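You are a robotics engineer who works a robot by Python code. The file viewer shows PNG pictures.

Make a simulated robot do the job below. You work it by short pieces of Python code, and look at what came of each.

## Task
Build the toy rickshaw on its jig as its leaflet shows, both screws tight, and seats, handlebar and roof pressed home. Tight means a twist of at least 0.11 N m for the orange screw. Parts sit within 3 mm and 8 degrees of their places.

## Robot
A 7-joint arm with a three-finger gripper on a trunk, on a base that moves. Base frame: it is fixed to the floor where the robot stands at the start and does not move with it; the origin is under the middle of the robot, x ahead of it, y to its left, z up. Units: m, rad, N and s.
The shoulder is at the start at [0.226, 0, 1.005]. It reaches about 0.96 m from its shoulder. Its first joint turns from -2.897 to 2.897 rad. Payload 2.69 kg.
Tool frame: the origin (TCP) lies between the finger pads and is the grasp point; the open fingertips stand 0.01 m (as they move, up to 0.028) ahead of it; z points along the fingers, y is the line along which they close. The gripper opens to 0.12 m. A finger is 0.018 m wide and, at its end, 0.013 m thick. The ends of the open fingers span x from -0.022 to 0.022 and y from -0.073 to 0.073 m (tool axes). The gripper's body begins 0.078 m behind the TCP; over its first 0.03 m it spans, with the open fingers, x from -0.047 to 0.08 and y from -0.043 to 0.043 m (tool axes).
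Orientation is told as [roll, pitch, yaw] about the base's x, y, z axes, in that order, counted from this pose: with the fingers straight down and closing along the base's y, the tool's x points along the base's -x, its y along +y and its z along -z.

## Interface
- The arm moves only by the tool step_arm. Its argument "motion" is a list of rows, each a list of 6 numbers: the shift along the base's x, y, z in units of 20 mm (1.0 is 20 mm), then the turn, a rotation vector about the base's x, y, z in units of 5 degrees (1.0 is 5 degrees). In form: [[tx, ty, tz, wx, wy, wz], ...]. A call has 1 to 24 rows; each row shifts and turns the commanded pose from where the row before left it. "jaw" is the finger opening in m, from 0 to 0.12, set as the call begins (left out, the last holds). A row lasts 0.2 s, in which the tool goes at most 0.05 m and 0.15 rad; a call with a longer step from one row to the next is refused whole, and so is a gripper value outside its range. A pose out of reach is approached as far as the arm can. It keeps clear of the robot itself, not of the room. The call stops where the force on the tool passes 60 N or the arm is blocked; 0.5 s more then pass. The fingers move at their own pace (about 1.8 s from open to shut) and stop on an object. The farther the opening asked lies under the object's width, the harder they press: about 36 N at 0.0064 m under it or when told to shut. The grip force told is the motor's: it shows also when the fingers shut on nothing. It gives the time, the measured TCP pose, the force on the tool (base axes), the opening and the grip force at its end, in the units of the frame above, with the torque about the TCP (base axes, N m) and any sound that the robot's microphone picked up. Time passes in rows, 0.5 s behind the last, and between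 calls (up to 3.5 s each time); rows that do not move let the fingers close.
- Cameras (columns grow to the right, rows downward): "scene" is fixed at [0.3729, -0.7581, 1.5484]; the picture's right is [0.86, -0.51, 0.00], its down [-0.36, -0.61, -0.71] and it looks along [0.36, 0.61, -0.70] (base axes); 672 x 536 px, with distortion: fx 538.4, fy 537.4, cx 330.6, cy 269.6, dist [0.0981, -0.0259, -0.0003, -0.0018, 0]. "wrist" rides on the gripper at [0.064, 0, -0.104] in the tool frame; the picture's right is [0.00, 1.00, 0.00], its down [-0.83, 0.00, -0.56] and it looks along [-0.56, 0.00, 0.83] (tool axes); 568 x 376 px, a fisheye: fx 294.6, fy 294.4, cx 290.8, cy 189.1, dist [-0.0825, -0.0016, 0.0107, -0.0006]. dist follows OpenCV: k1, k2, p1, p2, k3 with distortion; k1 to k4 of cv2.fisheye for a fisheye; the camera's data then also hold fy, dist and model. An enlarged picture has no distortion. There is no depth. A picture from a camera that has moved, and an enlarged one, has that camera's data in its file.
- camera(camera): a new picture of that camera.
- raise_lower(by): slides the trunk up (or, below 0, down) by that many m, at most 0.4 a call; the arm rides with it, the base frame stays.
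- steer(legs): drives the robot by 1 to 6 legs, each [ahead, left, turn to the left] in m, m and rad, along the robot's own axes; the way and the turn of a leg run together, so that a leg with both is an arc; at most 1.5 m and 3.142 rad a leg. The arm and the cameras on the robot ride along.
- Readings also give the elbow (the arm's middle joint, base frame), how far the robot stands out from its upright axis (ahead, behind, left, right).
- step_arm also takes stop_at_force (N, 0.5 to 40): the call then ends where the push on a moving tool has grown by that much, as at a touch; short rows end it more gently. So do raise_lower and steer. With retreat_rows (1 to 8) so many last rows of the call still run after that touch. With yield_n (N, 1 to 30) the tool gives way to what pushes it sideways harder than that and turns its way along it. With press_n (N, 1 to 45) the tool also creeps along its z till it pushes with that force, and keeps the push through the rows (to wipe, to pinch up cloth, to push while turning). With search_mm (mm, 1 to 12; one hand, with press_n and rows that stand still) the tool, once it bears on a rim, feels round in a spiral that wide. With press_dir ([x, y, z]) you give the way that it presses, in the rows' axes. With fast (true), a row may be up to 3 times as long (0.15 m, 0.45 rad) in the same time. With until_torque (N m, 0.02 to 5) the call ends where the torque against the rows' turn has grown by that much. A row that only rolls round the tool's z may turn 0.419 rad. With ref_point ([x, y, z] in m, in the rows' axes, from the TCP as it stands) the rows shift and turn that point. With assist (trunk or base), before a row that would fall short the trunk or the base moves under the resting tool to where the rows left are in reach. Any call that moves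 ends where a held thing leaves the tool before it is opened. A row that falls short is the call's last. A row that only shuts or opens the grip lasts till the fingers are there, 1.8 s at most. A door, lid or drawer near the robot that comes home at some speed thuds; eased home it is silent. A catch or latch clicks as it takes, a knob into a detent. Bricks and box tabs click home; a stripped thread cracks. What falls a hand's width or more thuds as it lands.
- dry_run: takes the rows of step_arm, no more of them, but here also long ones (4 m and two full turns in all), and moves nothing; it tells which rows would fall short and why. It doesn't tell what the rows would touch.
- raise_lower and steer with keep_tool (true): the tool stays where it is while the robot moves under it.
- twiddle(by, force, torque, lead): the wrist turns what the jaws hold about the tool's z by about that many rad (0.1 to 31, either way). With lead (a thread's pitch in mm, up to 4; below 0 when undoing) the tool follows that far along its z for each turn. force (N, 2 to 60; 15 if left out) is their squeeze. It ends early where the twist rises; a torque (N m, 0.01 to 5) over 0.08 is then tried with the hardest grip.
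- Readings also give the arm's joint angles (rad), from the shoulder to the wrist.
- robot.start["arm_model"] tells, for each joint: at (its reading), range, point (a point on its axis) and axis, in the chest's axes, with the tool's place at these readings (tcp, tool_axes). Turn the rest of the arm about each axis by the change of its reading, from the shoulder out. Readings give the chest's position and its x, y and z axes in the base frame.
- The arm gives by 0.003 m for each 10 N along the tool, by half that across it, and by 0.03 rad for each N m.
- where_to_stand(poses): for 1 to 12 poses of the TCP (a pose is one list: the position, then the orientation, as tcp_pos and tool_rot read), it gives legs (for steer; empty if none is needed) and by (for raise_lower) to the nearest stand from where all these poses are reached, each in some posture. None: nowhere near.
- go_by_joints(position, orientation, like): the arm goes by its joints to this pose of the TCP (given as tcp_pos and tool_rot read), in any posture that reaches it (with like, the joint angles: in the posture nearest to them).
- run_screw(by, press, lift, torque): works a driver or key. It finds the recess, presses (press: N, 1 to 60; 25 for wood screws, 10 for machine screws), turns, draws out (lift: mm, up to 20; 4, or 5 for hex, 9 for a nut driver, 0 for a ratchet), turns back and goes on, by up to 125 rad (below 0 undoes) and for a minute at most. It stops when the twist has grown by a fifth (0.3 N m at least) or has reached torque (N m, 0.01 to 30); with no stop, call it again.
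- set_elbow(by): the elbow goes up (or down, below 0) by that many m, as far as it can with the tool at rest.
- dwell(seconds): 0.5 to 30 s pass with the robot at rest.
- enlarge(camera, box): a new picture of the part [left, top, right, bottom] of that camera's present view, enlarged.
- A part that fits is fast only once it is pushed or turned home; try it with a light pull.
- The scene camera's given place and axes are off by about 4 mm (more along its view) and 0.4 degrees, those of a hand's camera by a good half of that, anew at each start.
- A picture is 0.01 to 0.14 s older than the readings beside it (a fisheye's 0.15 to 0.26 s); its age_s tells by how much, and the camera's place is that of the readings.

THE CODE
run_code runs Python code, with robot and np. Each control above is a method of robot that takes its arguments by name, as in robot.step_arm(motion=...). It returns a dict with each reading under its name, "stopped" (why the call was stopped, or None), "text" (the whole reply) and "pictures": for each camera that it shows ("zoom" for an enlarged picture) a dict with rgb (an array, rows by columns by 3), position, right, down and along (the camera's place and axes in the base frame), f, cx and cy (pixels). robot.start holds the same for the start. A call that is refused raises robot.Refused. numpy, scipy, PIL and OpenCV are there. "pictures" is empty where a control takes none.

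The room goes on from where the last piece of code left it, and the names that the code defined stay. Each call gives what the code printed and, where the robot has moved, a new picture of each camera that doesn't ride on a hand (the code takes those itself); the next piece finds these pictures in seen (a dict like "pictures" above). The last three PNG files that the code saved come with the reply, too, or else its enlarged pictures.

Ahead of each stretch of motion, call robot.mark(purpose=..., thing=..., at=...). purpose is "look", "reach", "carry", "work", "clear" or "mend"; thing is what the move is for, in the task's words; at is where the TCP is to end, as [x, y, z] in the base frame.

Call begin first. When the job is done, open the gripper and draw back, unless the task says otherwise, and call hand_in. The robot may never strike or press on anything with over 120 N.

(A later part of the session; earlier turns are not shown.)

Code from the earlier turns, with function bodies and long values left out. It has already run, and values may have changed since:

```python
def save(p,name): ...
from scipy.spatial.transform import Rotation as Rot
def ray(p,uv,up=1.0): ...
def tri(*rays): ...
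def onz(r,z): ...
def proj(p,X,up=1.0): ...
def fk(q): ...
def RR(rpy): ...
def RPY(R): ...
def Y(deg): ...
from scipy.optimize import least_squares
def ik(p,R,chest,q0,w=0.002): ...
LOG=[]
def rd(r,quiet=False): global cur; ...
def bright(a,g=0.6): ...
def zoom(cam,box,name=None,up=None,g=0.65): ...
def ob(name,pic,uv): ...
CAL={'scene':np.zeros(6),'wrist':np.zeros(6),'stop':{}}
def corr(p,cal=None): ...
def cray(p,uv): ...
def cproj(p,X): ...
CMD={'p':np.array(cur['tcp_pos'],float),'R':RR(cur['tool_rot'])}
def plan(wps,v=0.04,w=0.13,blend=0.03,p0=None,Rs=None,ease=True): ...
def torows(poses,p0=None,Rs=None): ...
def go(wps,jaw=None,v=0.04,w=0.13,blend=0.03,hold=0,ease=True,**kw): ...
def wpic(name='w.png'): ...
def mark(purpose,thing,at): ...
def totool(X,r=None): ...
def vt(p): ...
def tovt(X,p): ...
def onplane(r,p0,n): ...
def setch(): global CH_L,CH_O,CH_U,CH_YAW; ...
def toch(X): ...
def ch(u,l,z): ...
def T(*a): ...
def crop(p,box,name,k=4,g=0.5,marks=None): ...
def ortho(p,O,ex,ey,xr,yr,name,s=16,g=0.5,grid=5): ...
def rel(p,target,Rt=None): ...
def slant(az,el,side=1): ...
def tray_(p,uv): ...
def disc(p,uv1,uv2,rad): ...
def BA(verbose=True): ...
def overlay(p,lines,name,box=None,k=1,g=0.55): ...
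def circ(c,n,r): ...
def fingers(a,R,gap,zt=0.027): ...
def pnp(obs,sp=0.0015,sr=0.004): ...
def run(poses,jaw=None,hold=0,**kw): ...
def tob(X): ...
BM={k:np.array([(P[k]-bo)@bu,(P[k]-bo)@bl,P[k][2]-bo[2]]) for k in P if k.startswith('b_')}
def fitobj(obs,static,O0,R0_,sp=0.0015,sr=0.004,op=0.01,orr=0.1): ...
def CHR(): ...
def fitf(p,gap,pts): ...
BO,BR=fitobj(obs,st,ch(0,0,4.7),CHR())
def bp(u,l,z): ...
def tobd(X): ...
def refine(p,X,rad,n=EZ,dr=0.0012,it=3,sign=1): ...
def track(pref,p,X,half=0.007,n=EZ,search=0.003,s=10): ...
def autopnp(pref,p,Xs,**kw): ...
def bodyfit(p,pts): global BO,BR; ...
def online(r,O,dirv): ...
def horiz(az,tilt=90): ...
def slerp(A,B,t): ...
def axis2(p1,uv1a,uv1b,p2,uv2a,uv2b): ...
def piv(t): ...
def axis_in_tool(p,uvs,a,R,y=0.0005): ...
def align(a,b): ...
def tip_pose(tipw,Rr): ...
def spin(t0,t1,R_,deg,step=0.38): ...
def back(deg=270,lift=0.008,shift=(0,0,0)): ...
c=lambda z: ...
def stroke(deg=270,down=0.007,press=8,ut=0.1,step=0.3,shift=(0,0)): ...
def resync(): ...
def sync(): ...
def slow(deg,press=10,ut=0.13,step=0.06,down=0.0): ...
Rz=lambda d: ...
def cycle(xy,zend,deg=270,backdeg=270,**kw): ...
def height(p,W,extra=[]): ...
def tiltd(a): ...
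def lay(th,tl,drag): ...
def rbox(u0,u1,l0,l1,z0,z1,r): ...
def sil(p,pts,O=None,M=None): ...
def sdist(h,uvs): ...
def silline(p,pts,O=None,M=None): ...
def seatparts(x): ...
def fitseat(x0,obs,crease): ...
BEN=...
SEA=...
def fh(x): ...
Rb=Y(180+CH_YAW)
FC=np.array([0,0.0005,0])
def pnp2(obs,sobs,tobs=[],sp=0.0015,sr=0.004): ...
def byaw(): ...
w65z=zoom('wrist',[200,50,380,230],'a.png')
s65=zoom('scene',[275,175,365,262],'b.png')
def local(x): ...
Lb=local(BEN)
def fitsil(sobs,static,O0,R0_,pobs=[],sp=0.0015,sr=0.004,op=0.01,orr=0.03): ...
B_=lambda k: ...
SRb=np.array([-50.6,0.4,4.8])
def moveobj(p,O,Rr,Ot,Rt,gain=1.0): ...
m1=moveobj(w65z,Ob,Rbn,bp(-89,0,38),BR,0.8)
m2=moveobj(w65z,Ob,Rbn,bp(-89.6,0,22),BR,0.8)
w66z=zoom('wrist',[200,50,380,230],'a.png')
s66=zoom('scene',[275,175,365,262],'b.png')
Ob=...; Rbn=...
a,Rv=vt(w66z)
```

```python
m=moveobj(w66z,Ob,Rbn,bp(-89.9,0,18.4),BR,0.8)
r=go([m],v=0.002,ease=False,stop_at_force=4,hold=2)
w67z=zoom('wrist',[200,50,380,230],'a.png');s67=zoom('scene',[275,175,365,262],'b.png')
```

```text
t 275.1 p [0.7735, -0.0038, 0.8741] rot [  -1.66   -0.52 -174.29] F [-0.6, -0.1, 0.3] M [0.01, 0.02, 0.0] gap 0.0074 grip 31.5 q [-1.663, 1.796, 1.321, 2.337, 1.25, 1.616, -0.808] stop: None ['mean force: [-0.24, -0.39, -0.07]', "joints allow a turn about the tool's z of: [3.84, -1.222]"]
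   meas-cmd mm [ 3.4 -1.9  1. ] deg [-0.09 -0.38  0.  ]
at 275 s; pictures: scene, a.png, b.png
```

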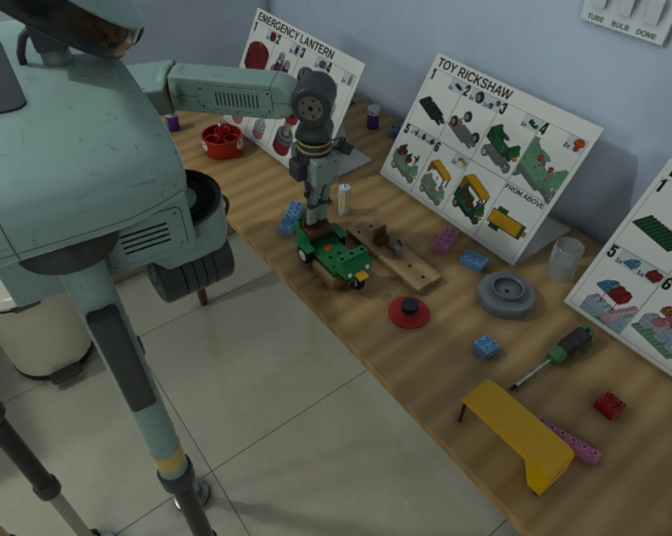

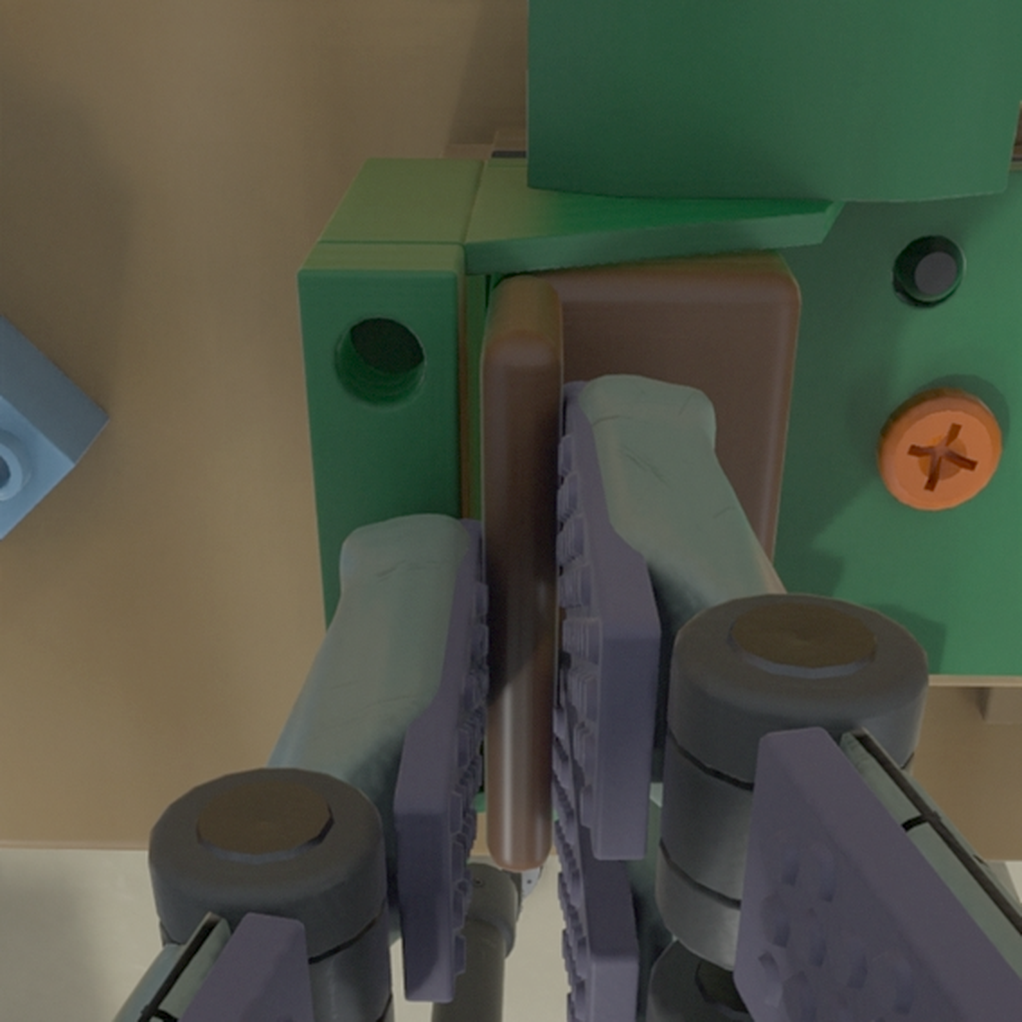

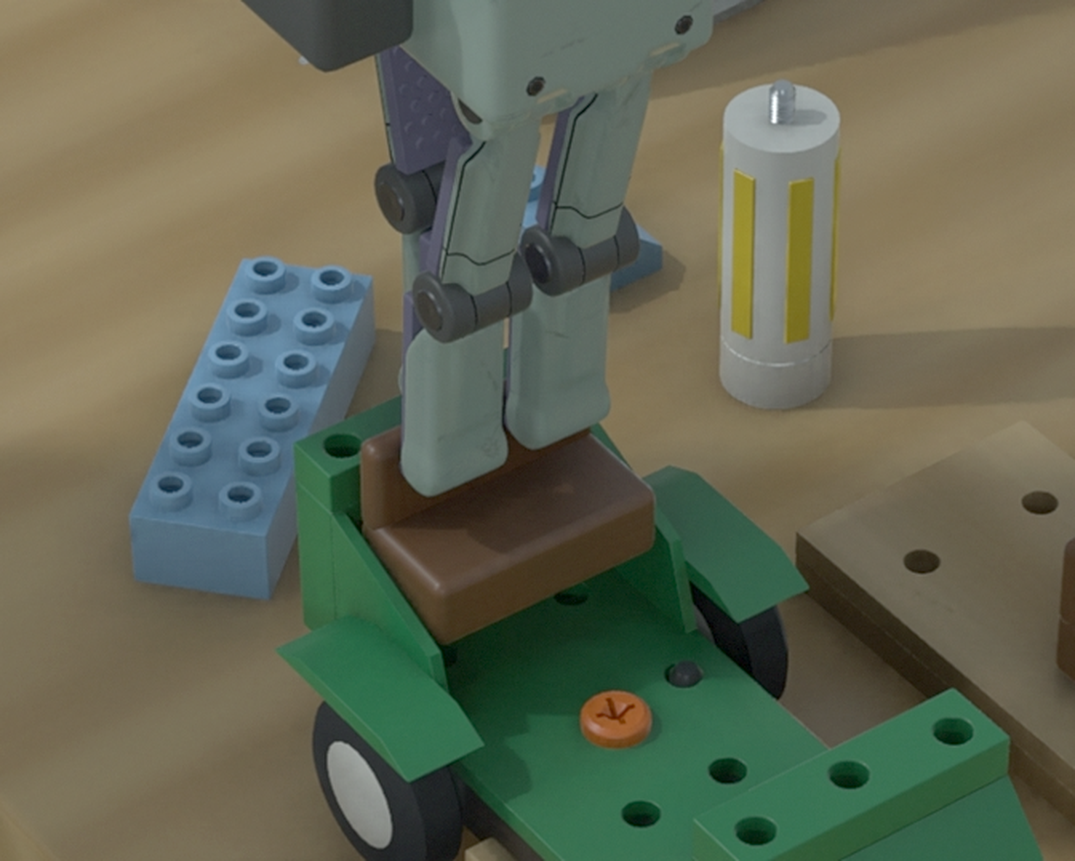

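```python
wb=lambda p:[(p,Lb[0],[(799,320),(779,520)]),(p,Lb[1],[(481,390),(487,820),(562,360),(551,820),(519,869)])]
Ob,Rbn=fitsil(wb(w67z)+[(s67,Lb[0],[(432,636),(480,626),(630,556),(654.5,520),(625,466)]),(s67,Lb[1],[(361.5,490),(383,434)])],[(w67z,(380.5,362),B_('b_R2')),(w67z,(929,271),B_('b_pR')),(w67z,(943,457),bp(*SRb))],bp(-90,0,18.4),BR)
a,Rv=vt(w67z);print('tool',a,tobd(a),np.rad2deg(RPY(Rv)),'bench in tool',(Ob-a)@Rv*1000, 'by tool',tobd(a+Rv@[0.0006,0.0125,0.0533]))
print('thumb tip',tobd(a+Rv@[0,-0.0095,0.0262]))
```

```text
stop [ 0.41 -0.4  -0.96 -1.62  2.69  0.74] res [-0.3  1.7 -0.2 -0.8 -0.7 -2.2  0.2 -0.6 -1.1 -0.8  0.3 -1.5 -0.8 -2.1 -0.2 -0.4 -1.4 -0.2  1.5  1.1]
obj [ 0.7739 -0.0138  0.8201] body [-88.9   0.8  17.7] rot(u,l,z) deg [-0.28 -0.3   0.05] sd [0.2 0.2 0.2 6.5 9.1 3.7]
tool [ 0.7729 -0.0027  0.8739] [-100.1    0.9   71.5] [  -1.5035   -0.6171 -174.2452] bench in tool [ 0.4489 12.5422 53.4295] by tool [-89.    0.9  17.9]
thumb tip [-110.3    0.6   45.5]
at 275 s; pictures: none, as the robot has not moved
```

```python
r=run([(CMD['p']+BR@[-0.0012,-0.0009,0.0001],CMD['R'])],hold=2)
w68z=zoom('wrist',[200,50,380,230],'a.png');s68=zoom('scene',[275,175,365,262],'b.png')
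a,Rv=autopnp(w67z,w68z,[B_('b_R2'),B_('b_pR'),bp(*SRb),bp(-119.8,31.5,45),bp(-67,30,22)])
print('by tool',tobd(a+Rv@[0.0005,0.0125,0.0533]))
```

```text
t 275.8 p [0.7714, -0.0013, 0.8737] rot [  -1.6    -0.46 -174.24] F [0.1, -0.7, -0.6] M [0.0, 0.03, 0.0] gap 0.0074 grip 31.7 q [-1.67, 1.794, 1.319, 2.34, 1.25, 1.618, -0.805] stop: None ['mean force: [0.25, 0.63, -0.03]', "joints allow a turn about the tool's z of: [3.84, -1.222]"]
   meas-cmd mm [ 2.3 -0.5  0.5] deg [-0.14 -0.45  0.06]
[391.9 340. ] 0.92; [938.9 254.5] 0.97; [955.8 442.9] 0.93; [311.2 252.4] 0.97; [877.7 216.4] 0.88; 
pnp [-0.55 -1.41  0.55  0.33  1.59 -0.12] res [0.6 0.4 0.7 0.3 1.2] tool [ 0.7712 -0.0019  0.8746] [  -1.65   -0.55 -174.28] vt-cmd [ 2.1 -1.1  1.4]
by tool [-90.1  -0.8  18.6]
at 276 s; pictures: scene, a.png, b.png
```

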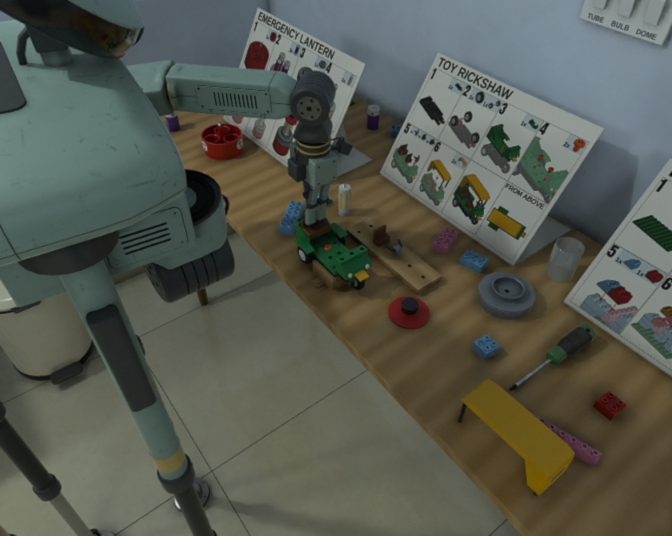

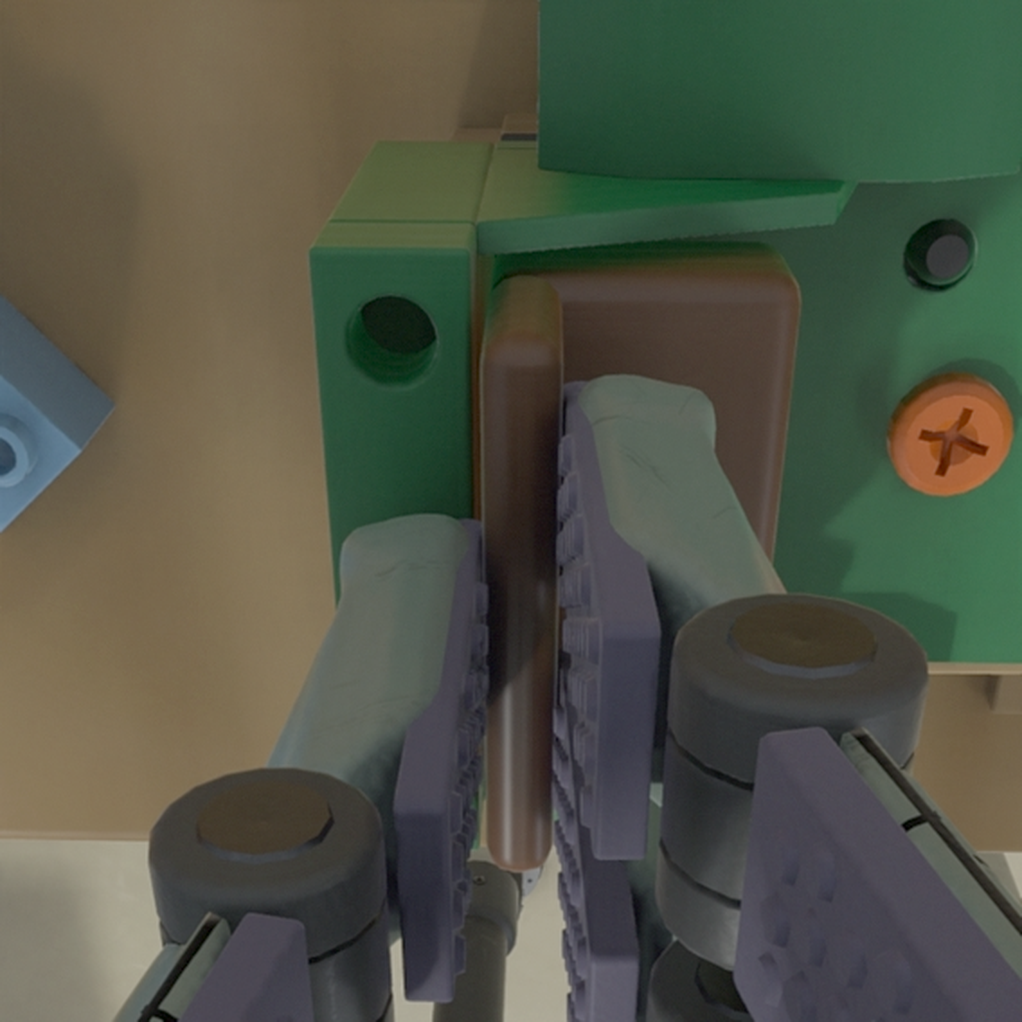

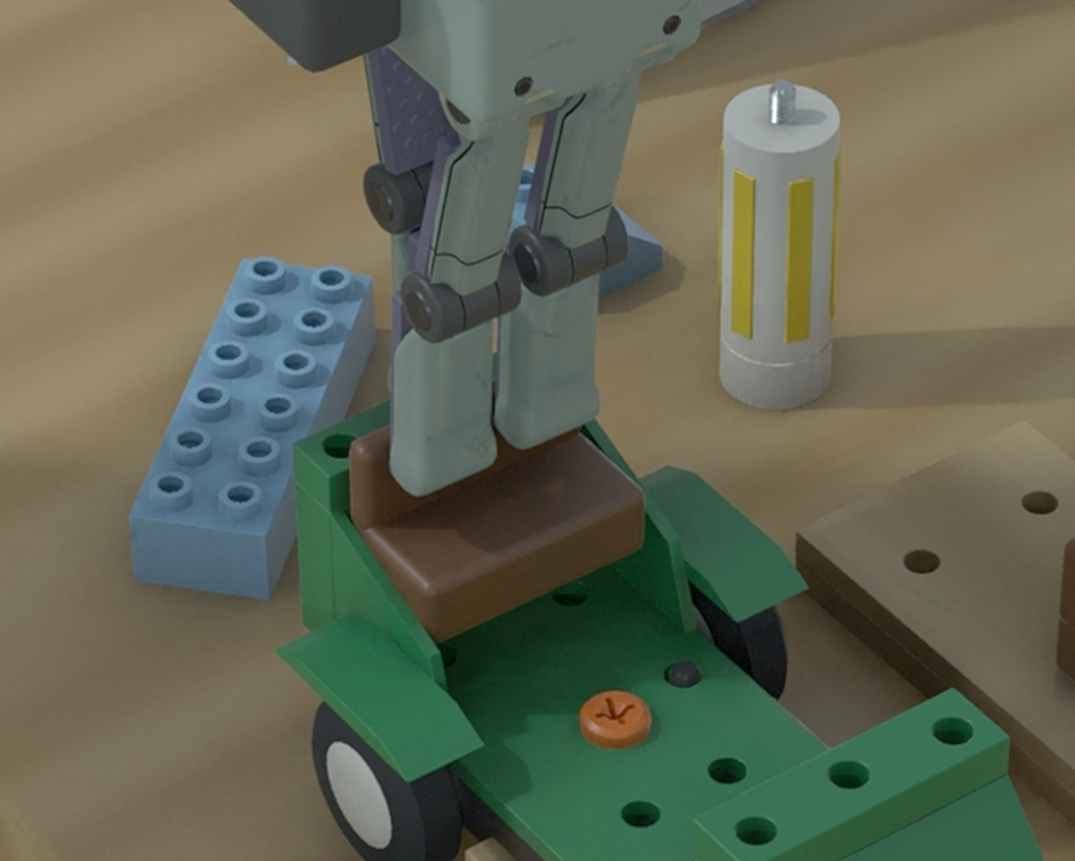

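```python
r=run([(CMD['p'],CMD['R'])],jaw=0.013)
print(r['text'])
w69z=zoom('wrist',[200,50,380,230],'a.png');s69=zoom('scene',[275,175,365,262],'b.png')
```

```text
t 276.4 p [0.7713, -0.0013, 0.8737] rot [  -1.66   -0.46 -174.18] F [-0.8, 0.2, 0.4] M [0.02, 0.0, 0.0] gap 0.013 grip 0.0 q [-1.67, 1.794, 1.319, 2.34, 1.25, 1.618, -0.805] stop: None ['mean force: [0.17, -0.07, 0.59]', "joints allow a turn about the tool's z of: [3.84, -1.222]"]
   meas-cmd mm [ 2.2 -0.5  0.5] deg [-0.09 -0.44  0.12]
t: 276.4
tcp_pos: [0.7713, -0.0013, 0.8737]
tool_rot: [-0.029, -0.008, -3.04]
force: [-0.8, 0.2, 0.4]
mean force: [0.17, -0.07, 0.59]
moment: [0.02, 0.0, 0.0]
finger_gap: 0.013
grip_force: 0.0
joint angles: [-1.67, 1.794, 1.319, 2.34, 1.25, 1.618, -0.805]
elbow: [0.4765, 0.2, 1.0932]
joints allow a turn about the tool's z of: [3.84, -1.222]
trunk travel left (down, up): [-0.58, 0.033]
robot x, y, heading: [0.2537, -0.1489, -0.004]
stands out: [0.608, 0.306, 0.426, 0.306]
chest position: [0.3796, -0.1515, 1.0036]
chest axes: [[1.0, -0.0018, 0.0], [0.0018, 1.0, 0.0], [0.0, 0.0, 1.0]]
at 276 s; pictures: scene, a.png, b.png
```

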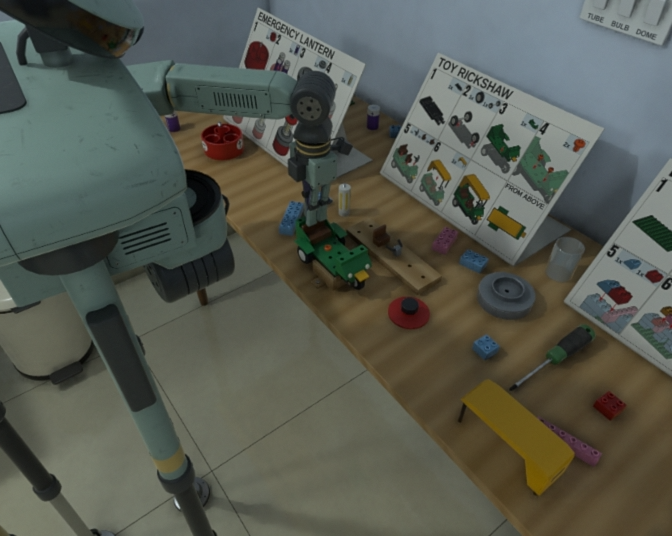

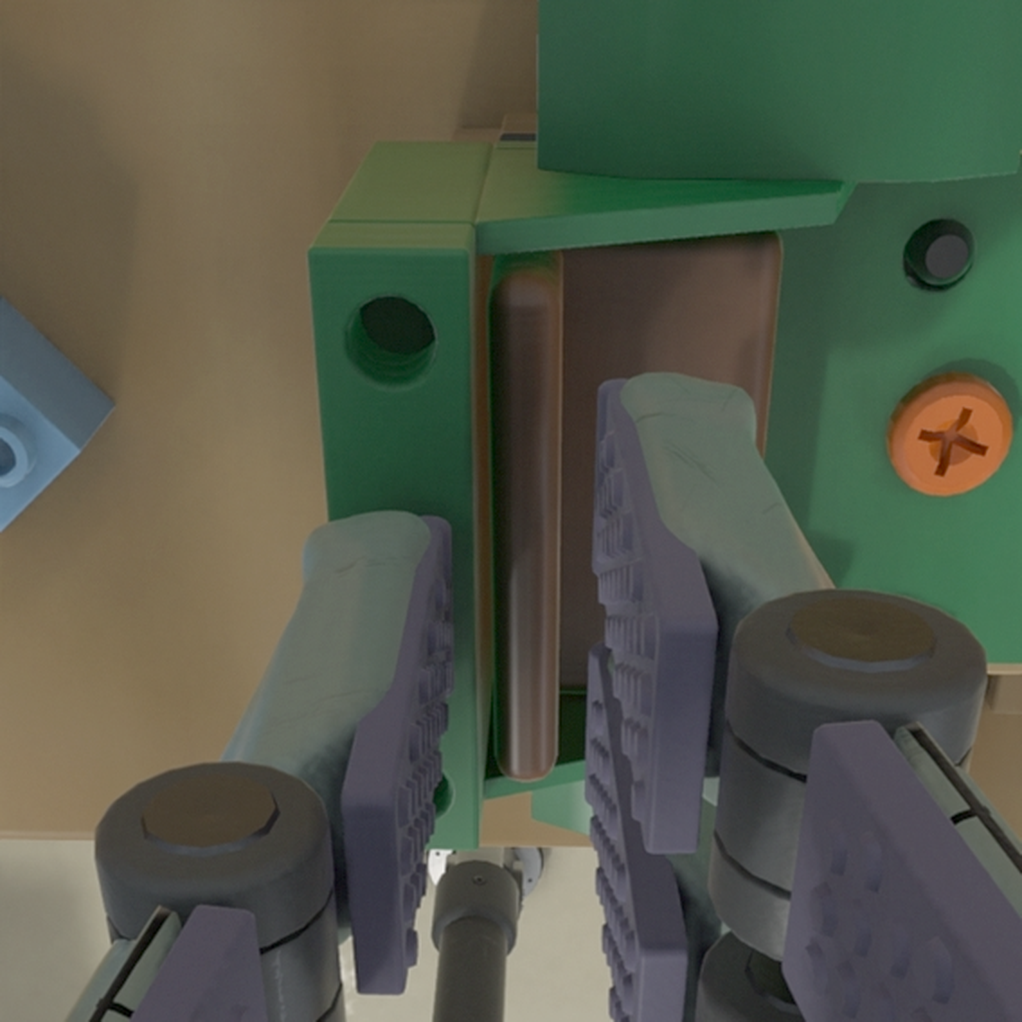

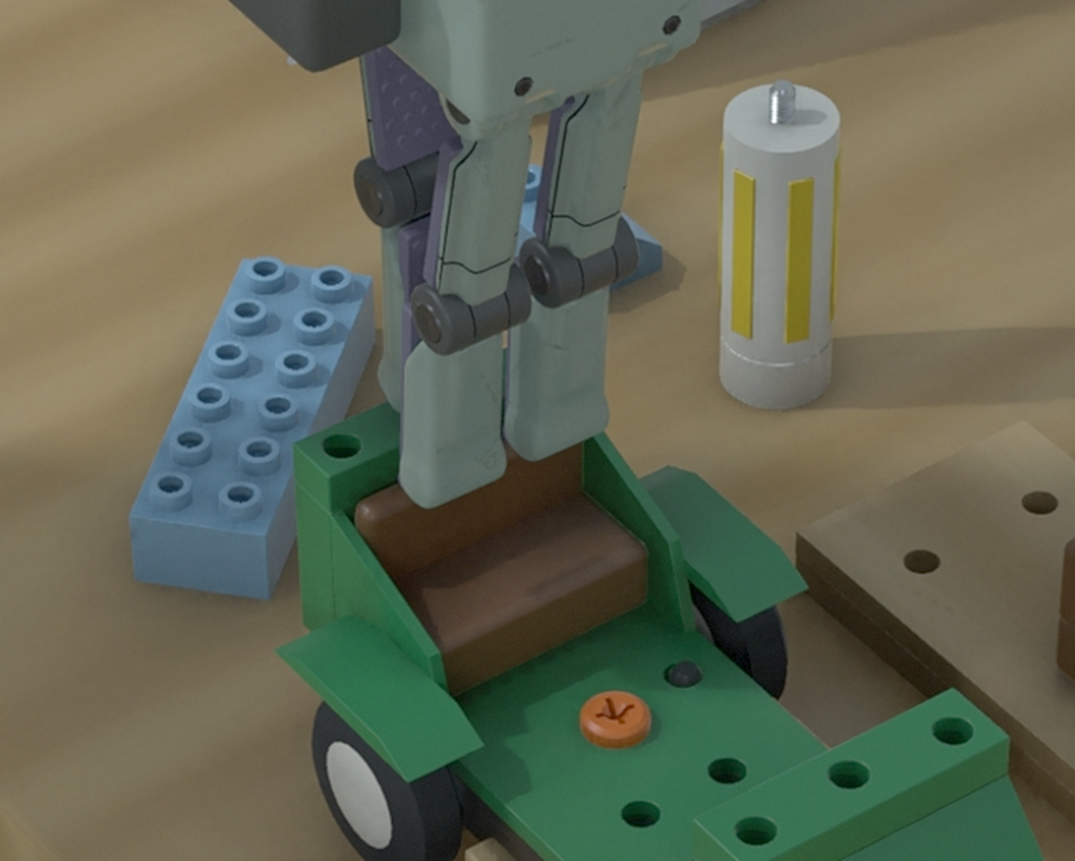

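```python
Ob,Rbn=fitsil([(w69z,Lb[0],[(779,280),(769,420),(573,688)]),(w69z,Lb[1],[(490,330),(497,740),(563,310),(558,740),(528,780)]),(s69,Lb[0],[(480,682),(630,610),(647,575),(615,519)]),(s69,Lb[1],[(355.5,516),(380,490),(583,465)])],[(w69z,(391,339.5),B_('b_R2')),(w69z,(939,254.5),B_('b_pR')),(w69z,(954,442),bp(*SRb))],bp(-90,0,3),BR)
a,Rv=vt(w69z);print('thumb tip',tobd(a+Rv@[0,-0.012,0.0262]))
sb0=zoom('scene',[300,218,340,252],'b.png',g=0.45)
```

```text
stop [-0.49 -1.08  0.21 -1.37  3.23  1.36] res [-0.5  2.7 -3.1 -0.1 -0.1 -1.1 -0.3  1.6 -0.3  0.9 -0.4 -0.9 -0.5  1.3 -0.6  0.1  0.  -0.4 -0.9  0.8  0.5]
obj [ 0.7728 -0.0131  0.8044] body [-89.7  -0.3   2. ] rot(u,l,z) deg [ 0.06 -0.28  0.55] sd [0.2 0.2 0.2 7.  7.5 3.7]
thumb tip [-113.8   -1.2   46.1]
at 276 s; pictures: b.png
```

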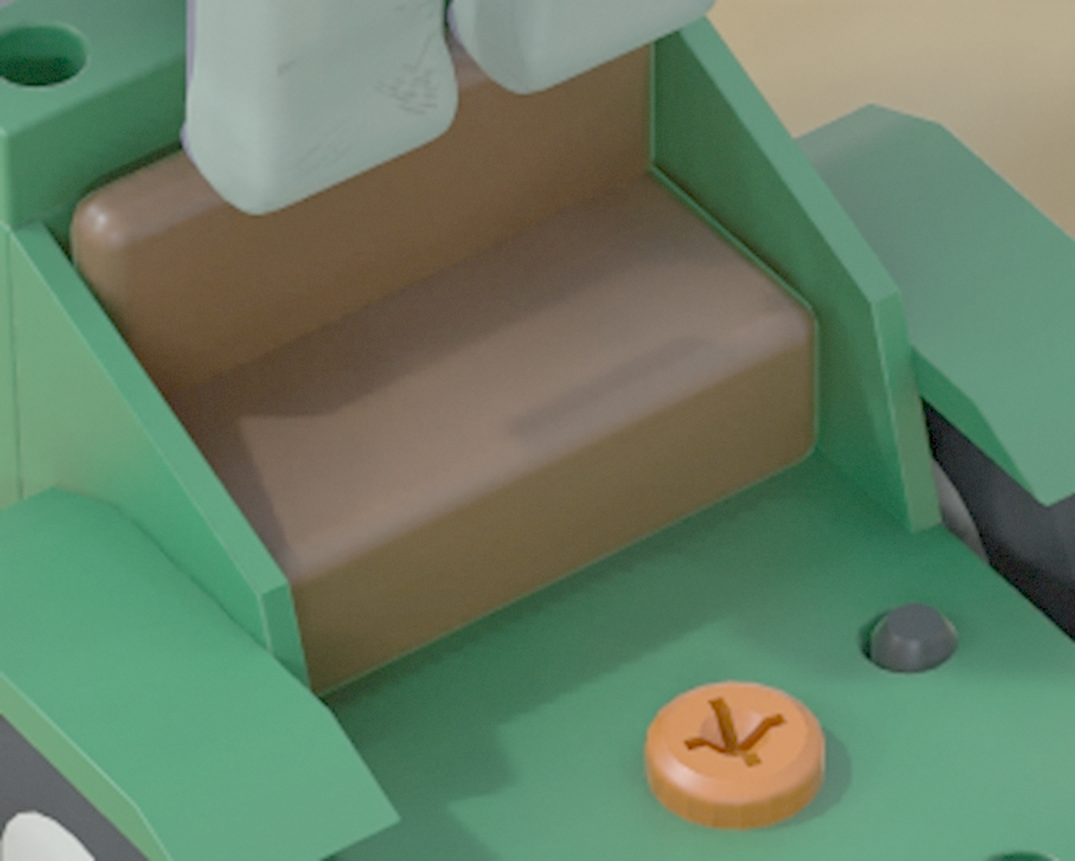

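```python
Rt=Y(180+byaw())
PR=bp(-82.8,0,16+26)
mark('work','bench seat',PR)
q1=rel(w69z,bp(-92,0,74),Rt);q2=rel(w69z,bp(-81,0,68),Rt);q3=rel(w69z,bp(-82.8,0,46),Rt)
r=go([q1,q2,q3],v=0.009,blend=0.003,jaw=0.0)
s70=zoom('scene',[275,175,365,262],'a.png')
if not r['stopped'] and np.linalg.norm(r['force'])<4:
    r=run([(CMD['p']-[0,0,0.002],CMD['R'])],hold=6,press_n=25)
    print(r['text'])
w70z=zoom('wrist',[200,50,380,230],'b.png');sb1=zoom('scene',[300,218,340,252],'c.png',g=0.45)
```

```text
t 278.0 p [0.775, -0.021, 0.8487] rot [  -0.11    0.23 -174.29] F [0.5, -0.7, -0.2] M [0.02, 0.02, -0.01] gap 0.0004 grip 27.8 q [-1.639, 1.766, 1.381, 2.381, 1.304, 1.557, -0.86] stop: None ["joints allow a turn about the tool's z of: [3.84, -1.571]"]
   meas-cmd mm [ 3.2 -2.2  1.5] deg [-0.07 -0.47  0.06]
t 279.6 p [0.7745, -0.0205, 0.8441] rot [  -0.17    0.23 -174.29] F [-0.9, 1.4, 24.0] M [-0.03, 0.17, 0.01] gap 0.0004 grip 30.0 q [-1.637, 1.761, 1.398, 2.382, 1.318, 1.55, -0.86] stop: None ['mean force: [-0.86, 0.5, 23.56]', "joints allow a turn about the tool's z of: [3.84, -1.92]", 'heard: snap']
   meas-cmd mm [ 2.7 -1.7 -1.1] deg [-0.01 -0.46  0.06]
t: 279.6
tcp_pos: [0.7745, -0.0205, 0.8441]
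tool_rot: [-0.003, 0.004, -3.042]
force: [-0.9, 1.4, 24.0]
mean force: [-0.86, 0.5, 23.56]
moment: [-0.03, 0.17, 0.01]
finger_gap: 0.0004
grip_force: 30.0
joint angles: [-1.637, 1.761, 1.398, 2.382, 1.318, 1.55, -0.86]
elbow: [0.4919, 0.2044, 1.0784]
joints allow a turn about the tool's z of: [3.84, -1.92]
trunk travel left (down, up): [-0.58, 0.033]
robot x, y, heading: [0.2537, -0.1489, -0.004]
stands out: [0.609, 0.306, 0.428, 0.306]
chest position: [0.3774, -0.1505, 1.003]
chest axes: [[1.0, -0.0018, 0.0014], [0.0018, 1.0, 0.0003], [-0.0014, -0.0003, 1.0]]
heard: snap
at 280 s; pictures: scene, a.png, b.png, c.png
```

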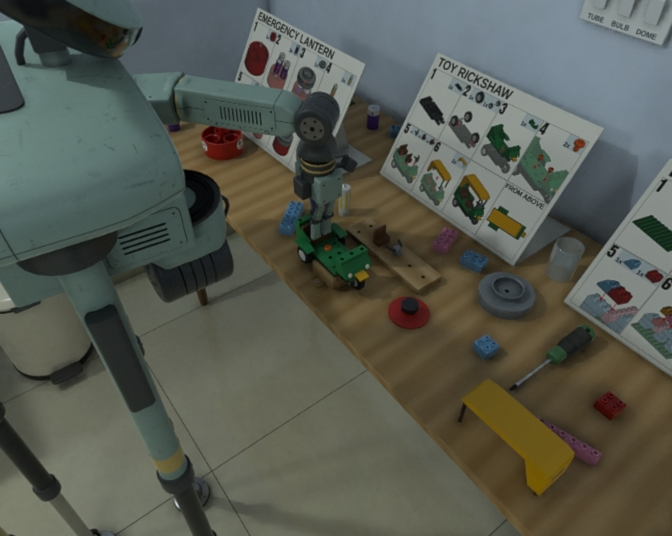

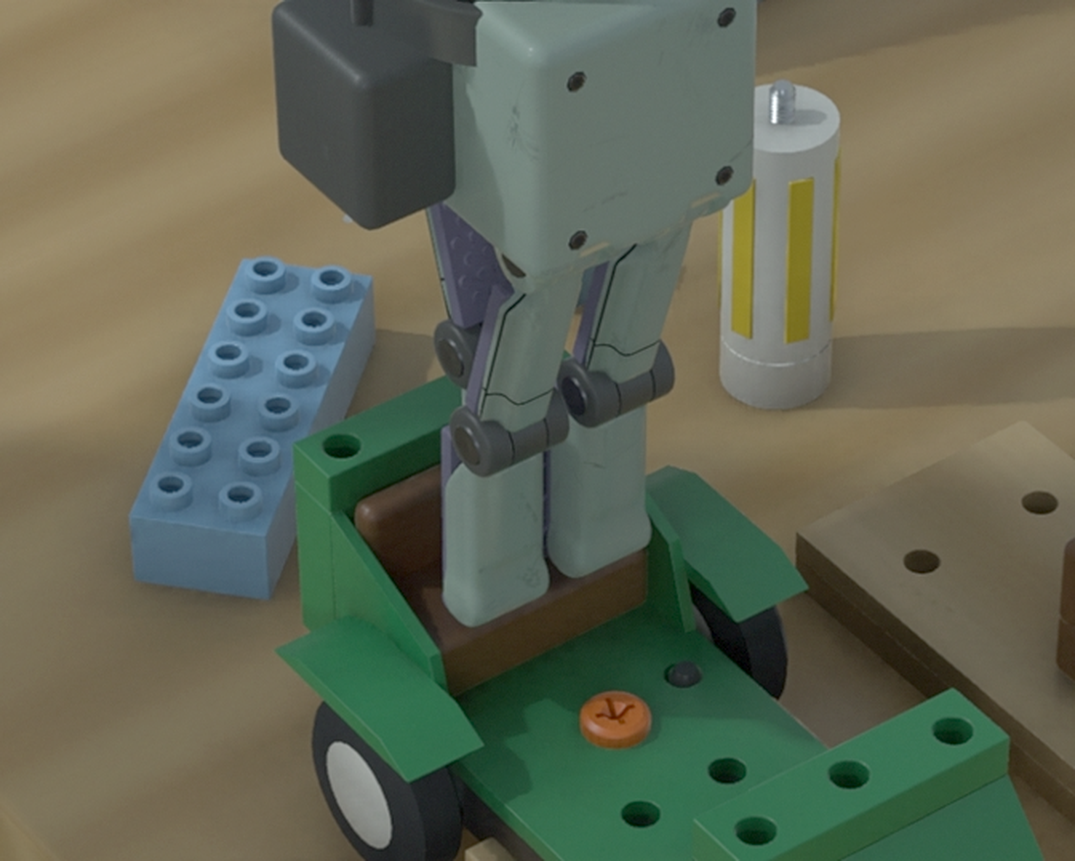

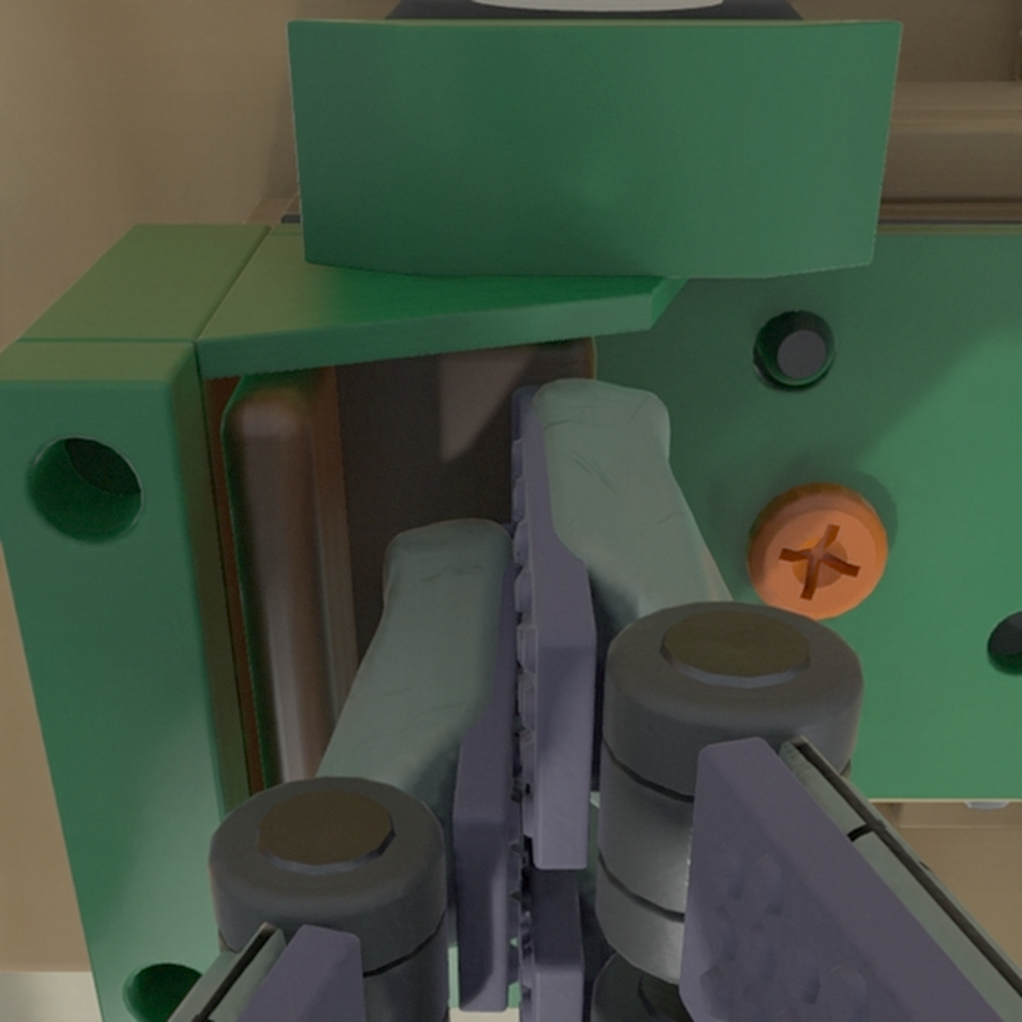

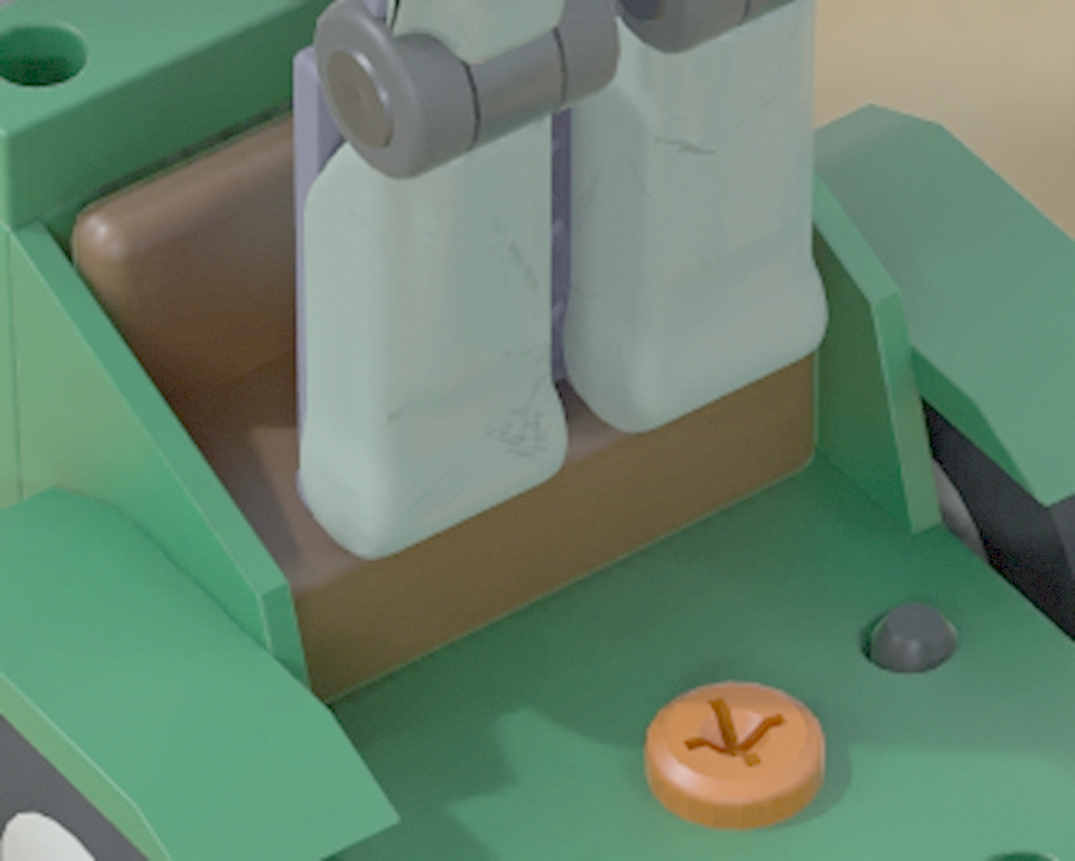

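```python
resync();print(CMD['p'])
SEA[6]=6.9
GS=ch(SEA[0]+SEA[6]/2,120.1,SEA[4]+SEA[5]+1.2+26)-Rb@FC;print(GS)
OFF=np.array([0.003,-0.002,0.0005])
mark('reach','driver seat',GS)
p0=CMD['p'].copy()
r=go([(np.array([p0[0],p0[1]-0.004,0.876]),None,0.02),(np.array([GS[0]-0.01,GS[1],0.875])-OFF,Rb,0.035),(GS-OFF+[0,0,0.035],Rb,0.02),(GS-OFF+[0,0,0.006],Rb,0.012)],blend=0.015,jaw=0.018,hold=2)
w71z=zoom('wrist',[200,70,380,250],'a.png');s71=zoom('scene',[345,190,415,252],'b.png',g=0.5);s71b=zoom('scene',[280,195,385,280],'c.png')
```

```text
[ 0.7718 -0.0188  0.8358]
[ 0.8986 -0.0607  0.8214]
t 282.1 p [0.8979, -0.0605, 0.8258] rot [   0.23    0.29 -173.95] F [-0.2, -0.1, -0.6] M [0.03, -0.01, -0.03] gap 0.0178 grip 0.1 q [-1.26, 1.78, 1.538, 2.056, 1.372, 1.494, -0.901] stop: None ['mean force: [0.27, 0.02, 0.19]', "joints allow a turn about the tool's z of: [3.84, -2.094]"]
   meas-cmd mm [ 2.3 -1.8 -1.1] deg [-0.2  -0.31 -0.24]
at 282 s; pictures: scene, a.png, b.png, c.png
```

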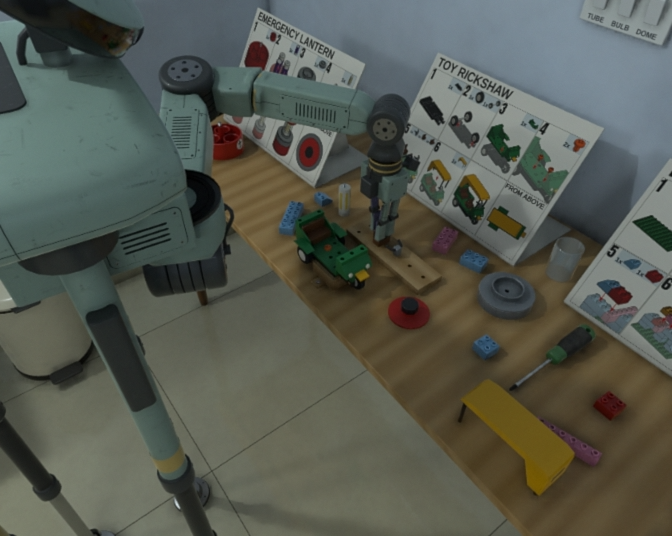

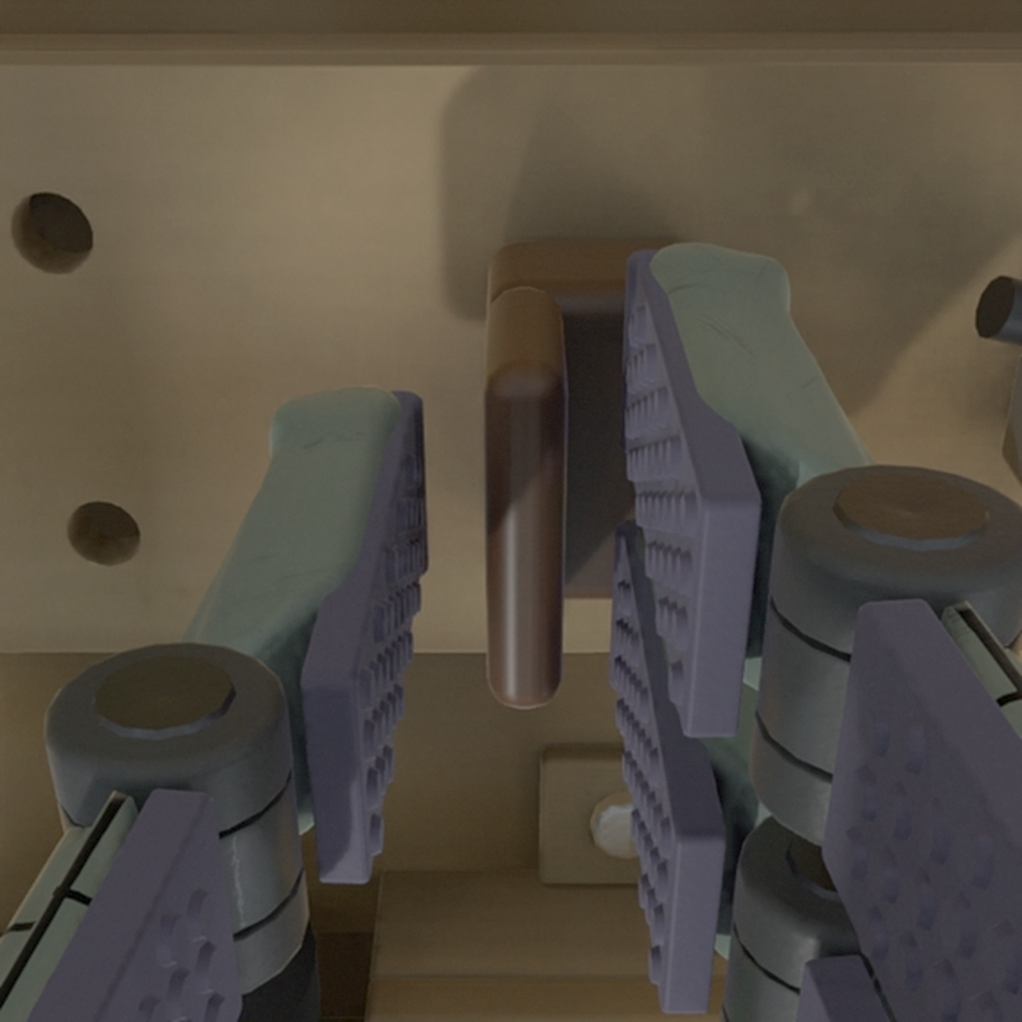

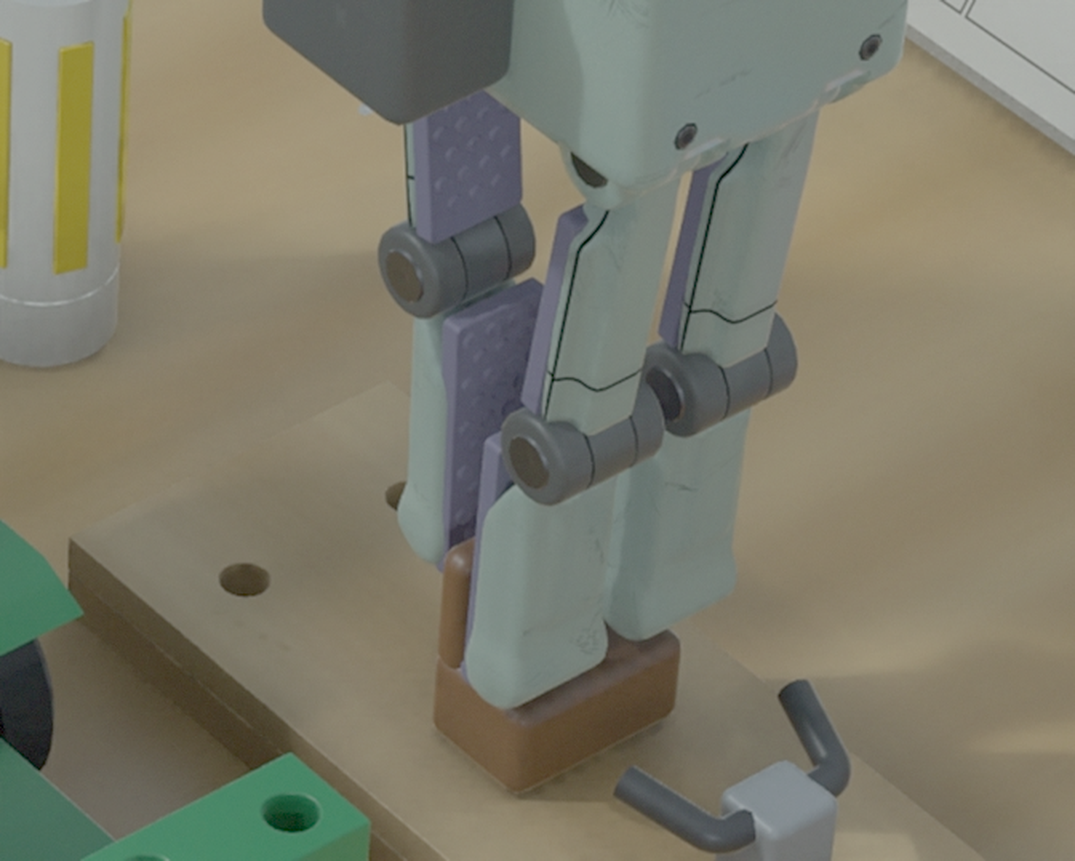

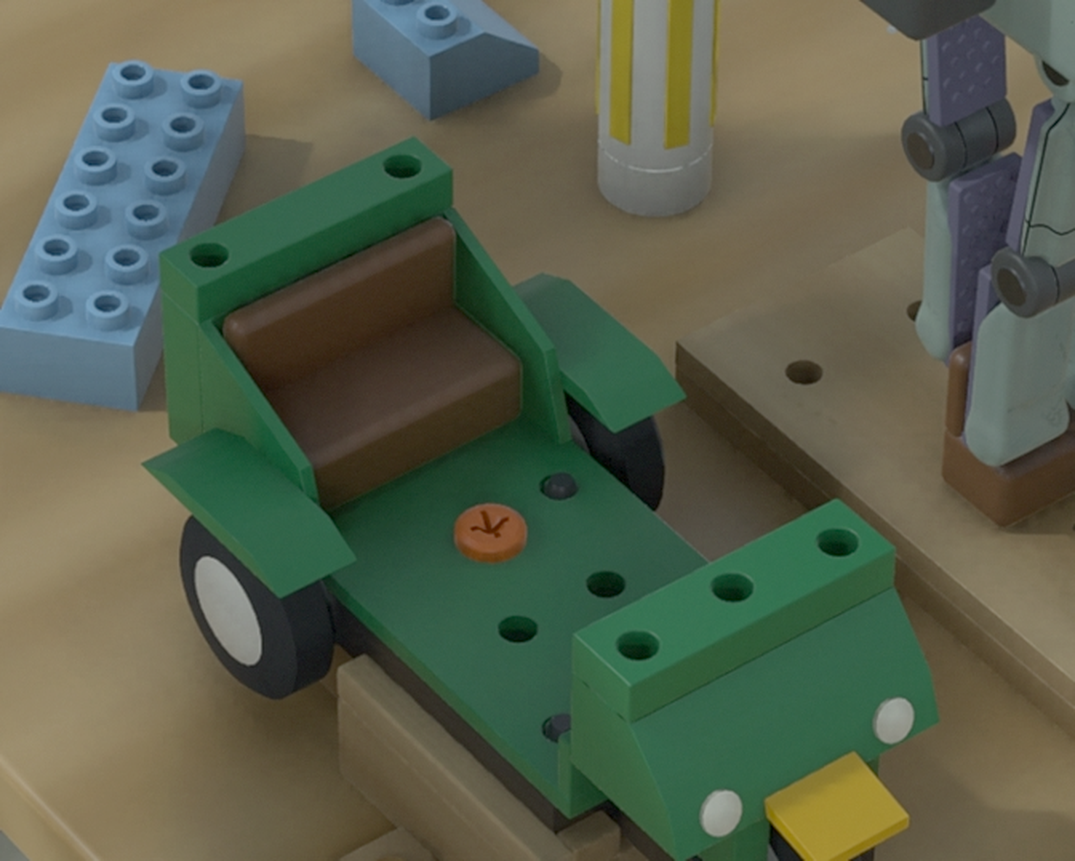

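```python
bodyfit(s71b,{'b_R1':(209,255),'b_R2':(402,166.5),'b_F1':(638,645.5),'b_F2':(732,587.5),'b_F3':(837.5,542),'b_s1':(518,629),'b_s2':(605.5,584)})
Ls=local(SEA);Ps=seatparts(SEA)
a,Rv=pnp2([(w71z,(53,233),ch(-75.6,137.1,-19.9)),(w71z,(104,533),ch(-75.6,103.1,-19.9))],[(w71z,Ps[0],None,None,[(580,243),(590,598)]),(w71z,Ps[1],None,None,[(485,420),(488,660),(567,420),(563,660),(525,709)])])
print(np.round((GS-a)*1000,1))
r=run([(CMD['p']+[0,-0.0002,-0.002],CMD['R']),(CMD['p']+[0,-0.0003,-0.004],CMD['R'])])
r=run([(CMD['p'],CMD['R'])],jaw=0.0)
w72z=zoom('wrist',[200,70,380,250],'a.png');s72=zoom('scene',[345,190,415,252],None)
if 0.005<r['finger_gap']<0.009:
    Rt=Y(180+byaw());ST=np.array([0.0,0.0080,0.0445])
    mark('carry','driver seat',bp(-26,0,0)-Rt@ST)
    hv=bp(-26,0,11)-Rt@ST-OFF;p0=CMD['p'].copy()
    r=go([(p0+[0,0,0.012],None,0.006),(p0+[-0.012,0,0.062],None,0.03),(hv+[0.012,0,0.025],Rt,0.03),(hv,Rt,0.012)],blend=0.02,hold=2)
    w73z=zoom('wrist',[200,70,380,250],'b.png');s73=zoom('scene',[305,205,395,282],'c.png')
```

```text
body moved [ 0.53  0.32 10.64] res 0.9
pnp [-0.27 -2.18 -0.31  2.71  2.59  0.05] res [-0.9 -0.2  0.   0.3  1.  -0.3  0.2  0.3 -0.6  0.2  1.4] tool [ 0.8983 -0.0605  0.8245] [   0.08    0.32 -173.88] vt-cmd [ 2.7 -1.8 -2.4]
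[ 0.3 -0.2 -3.1]
t 282.8 p [0.8986, -0.0609, 0.8212] rot [   0.23    0.29 -173.95] F [-0.9, -0.1, 0.3] M [0.01, -0.01, 0.0] gap 0.0178 grip 0.1 q [-1.258, 1.777, 1.546, 2.061, 1.381, 1.489, -0.906] stop: None ["joints allow a turn about the tool's z of: [3.84, -2.094]"]
   meas-cmd mm [ 3.  -1.9 -1.7] deg [-0.2  -0.31 -0.24]
t 283.8 p [0.8992, -0.06, 0.8212] rot [   0.23    0.29 -173.95] F [-0.2, 1.1, -0.6] M [-0.01, 0.01, -0.01] gap 0.0073 grip 35.9 q [-1.258, 1.777, 1.546, 2.058, 1.381, 1.489, -0.902] stop: None ['mean force: [0.14, 0.09, -0.01]', "joints allow a turn about the tool's z of: [3.84, -2.094]"]
   meas-cmd mm [ 3.6 -1.  -1.7] deg [-0.2  -0.31 -0.24]
t 286.6 p [0.7778, -0.0687, 0.8557] rot [   0.17    0.4  -173.78] F [0.0, 0.5, -0.1] M [0.02, 0.01, -0.02] gap 0.0073 grip 35.8 q [-1.527, 1.808, 1.361, 2.416, 1.26, 1.522, -1.016] stop: None ['mean force: [-0.37, -0.15, -0.35]', "joints allow a turn about the tool's z of: [4.014, -1.047]"]
   meas-cmd mm [ 2.  -2.5 -1.6] deg [-0.13 -0.42 -0.14]
at 287 s; pictures: scene, a.png, b.png, c.png
```

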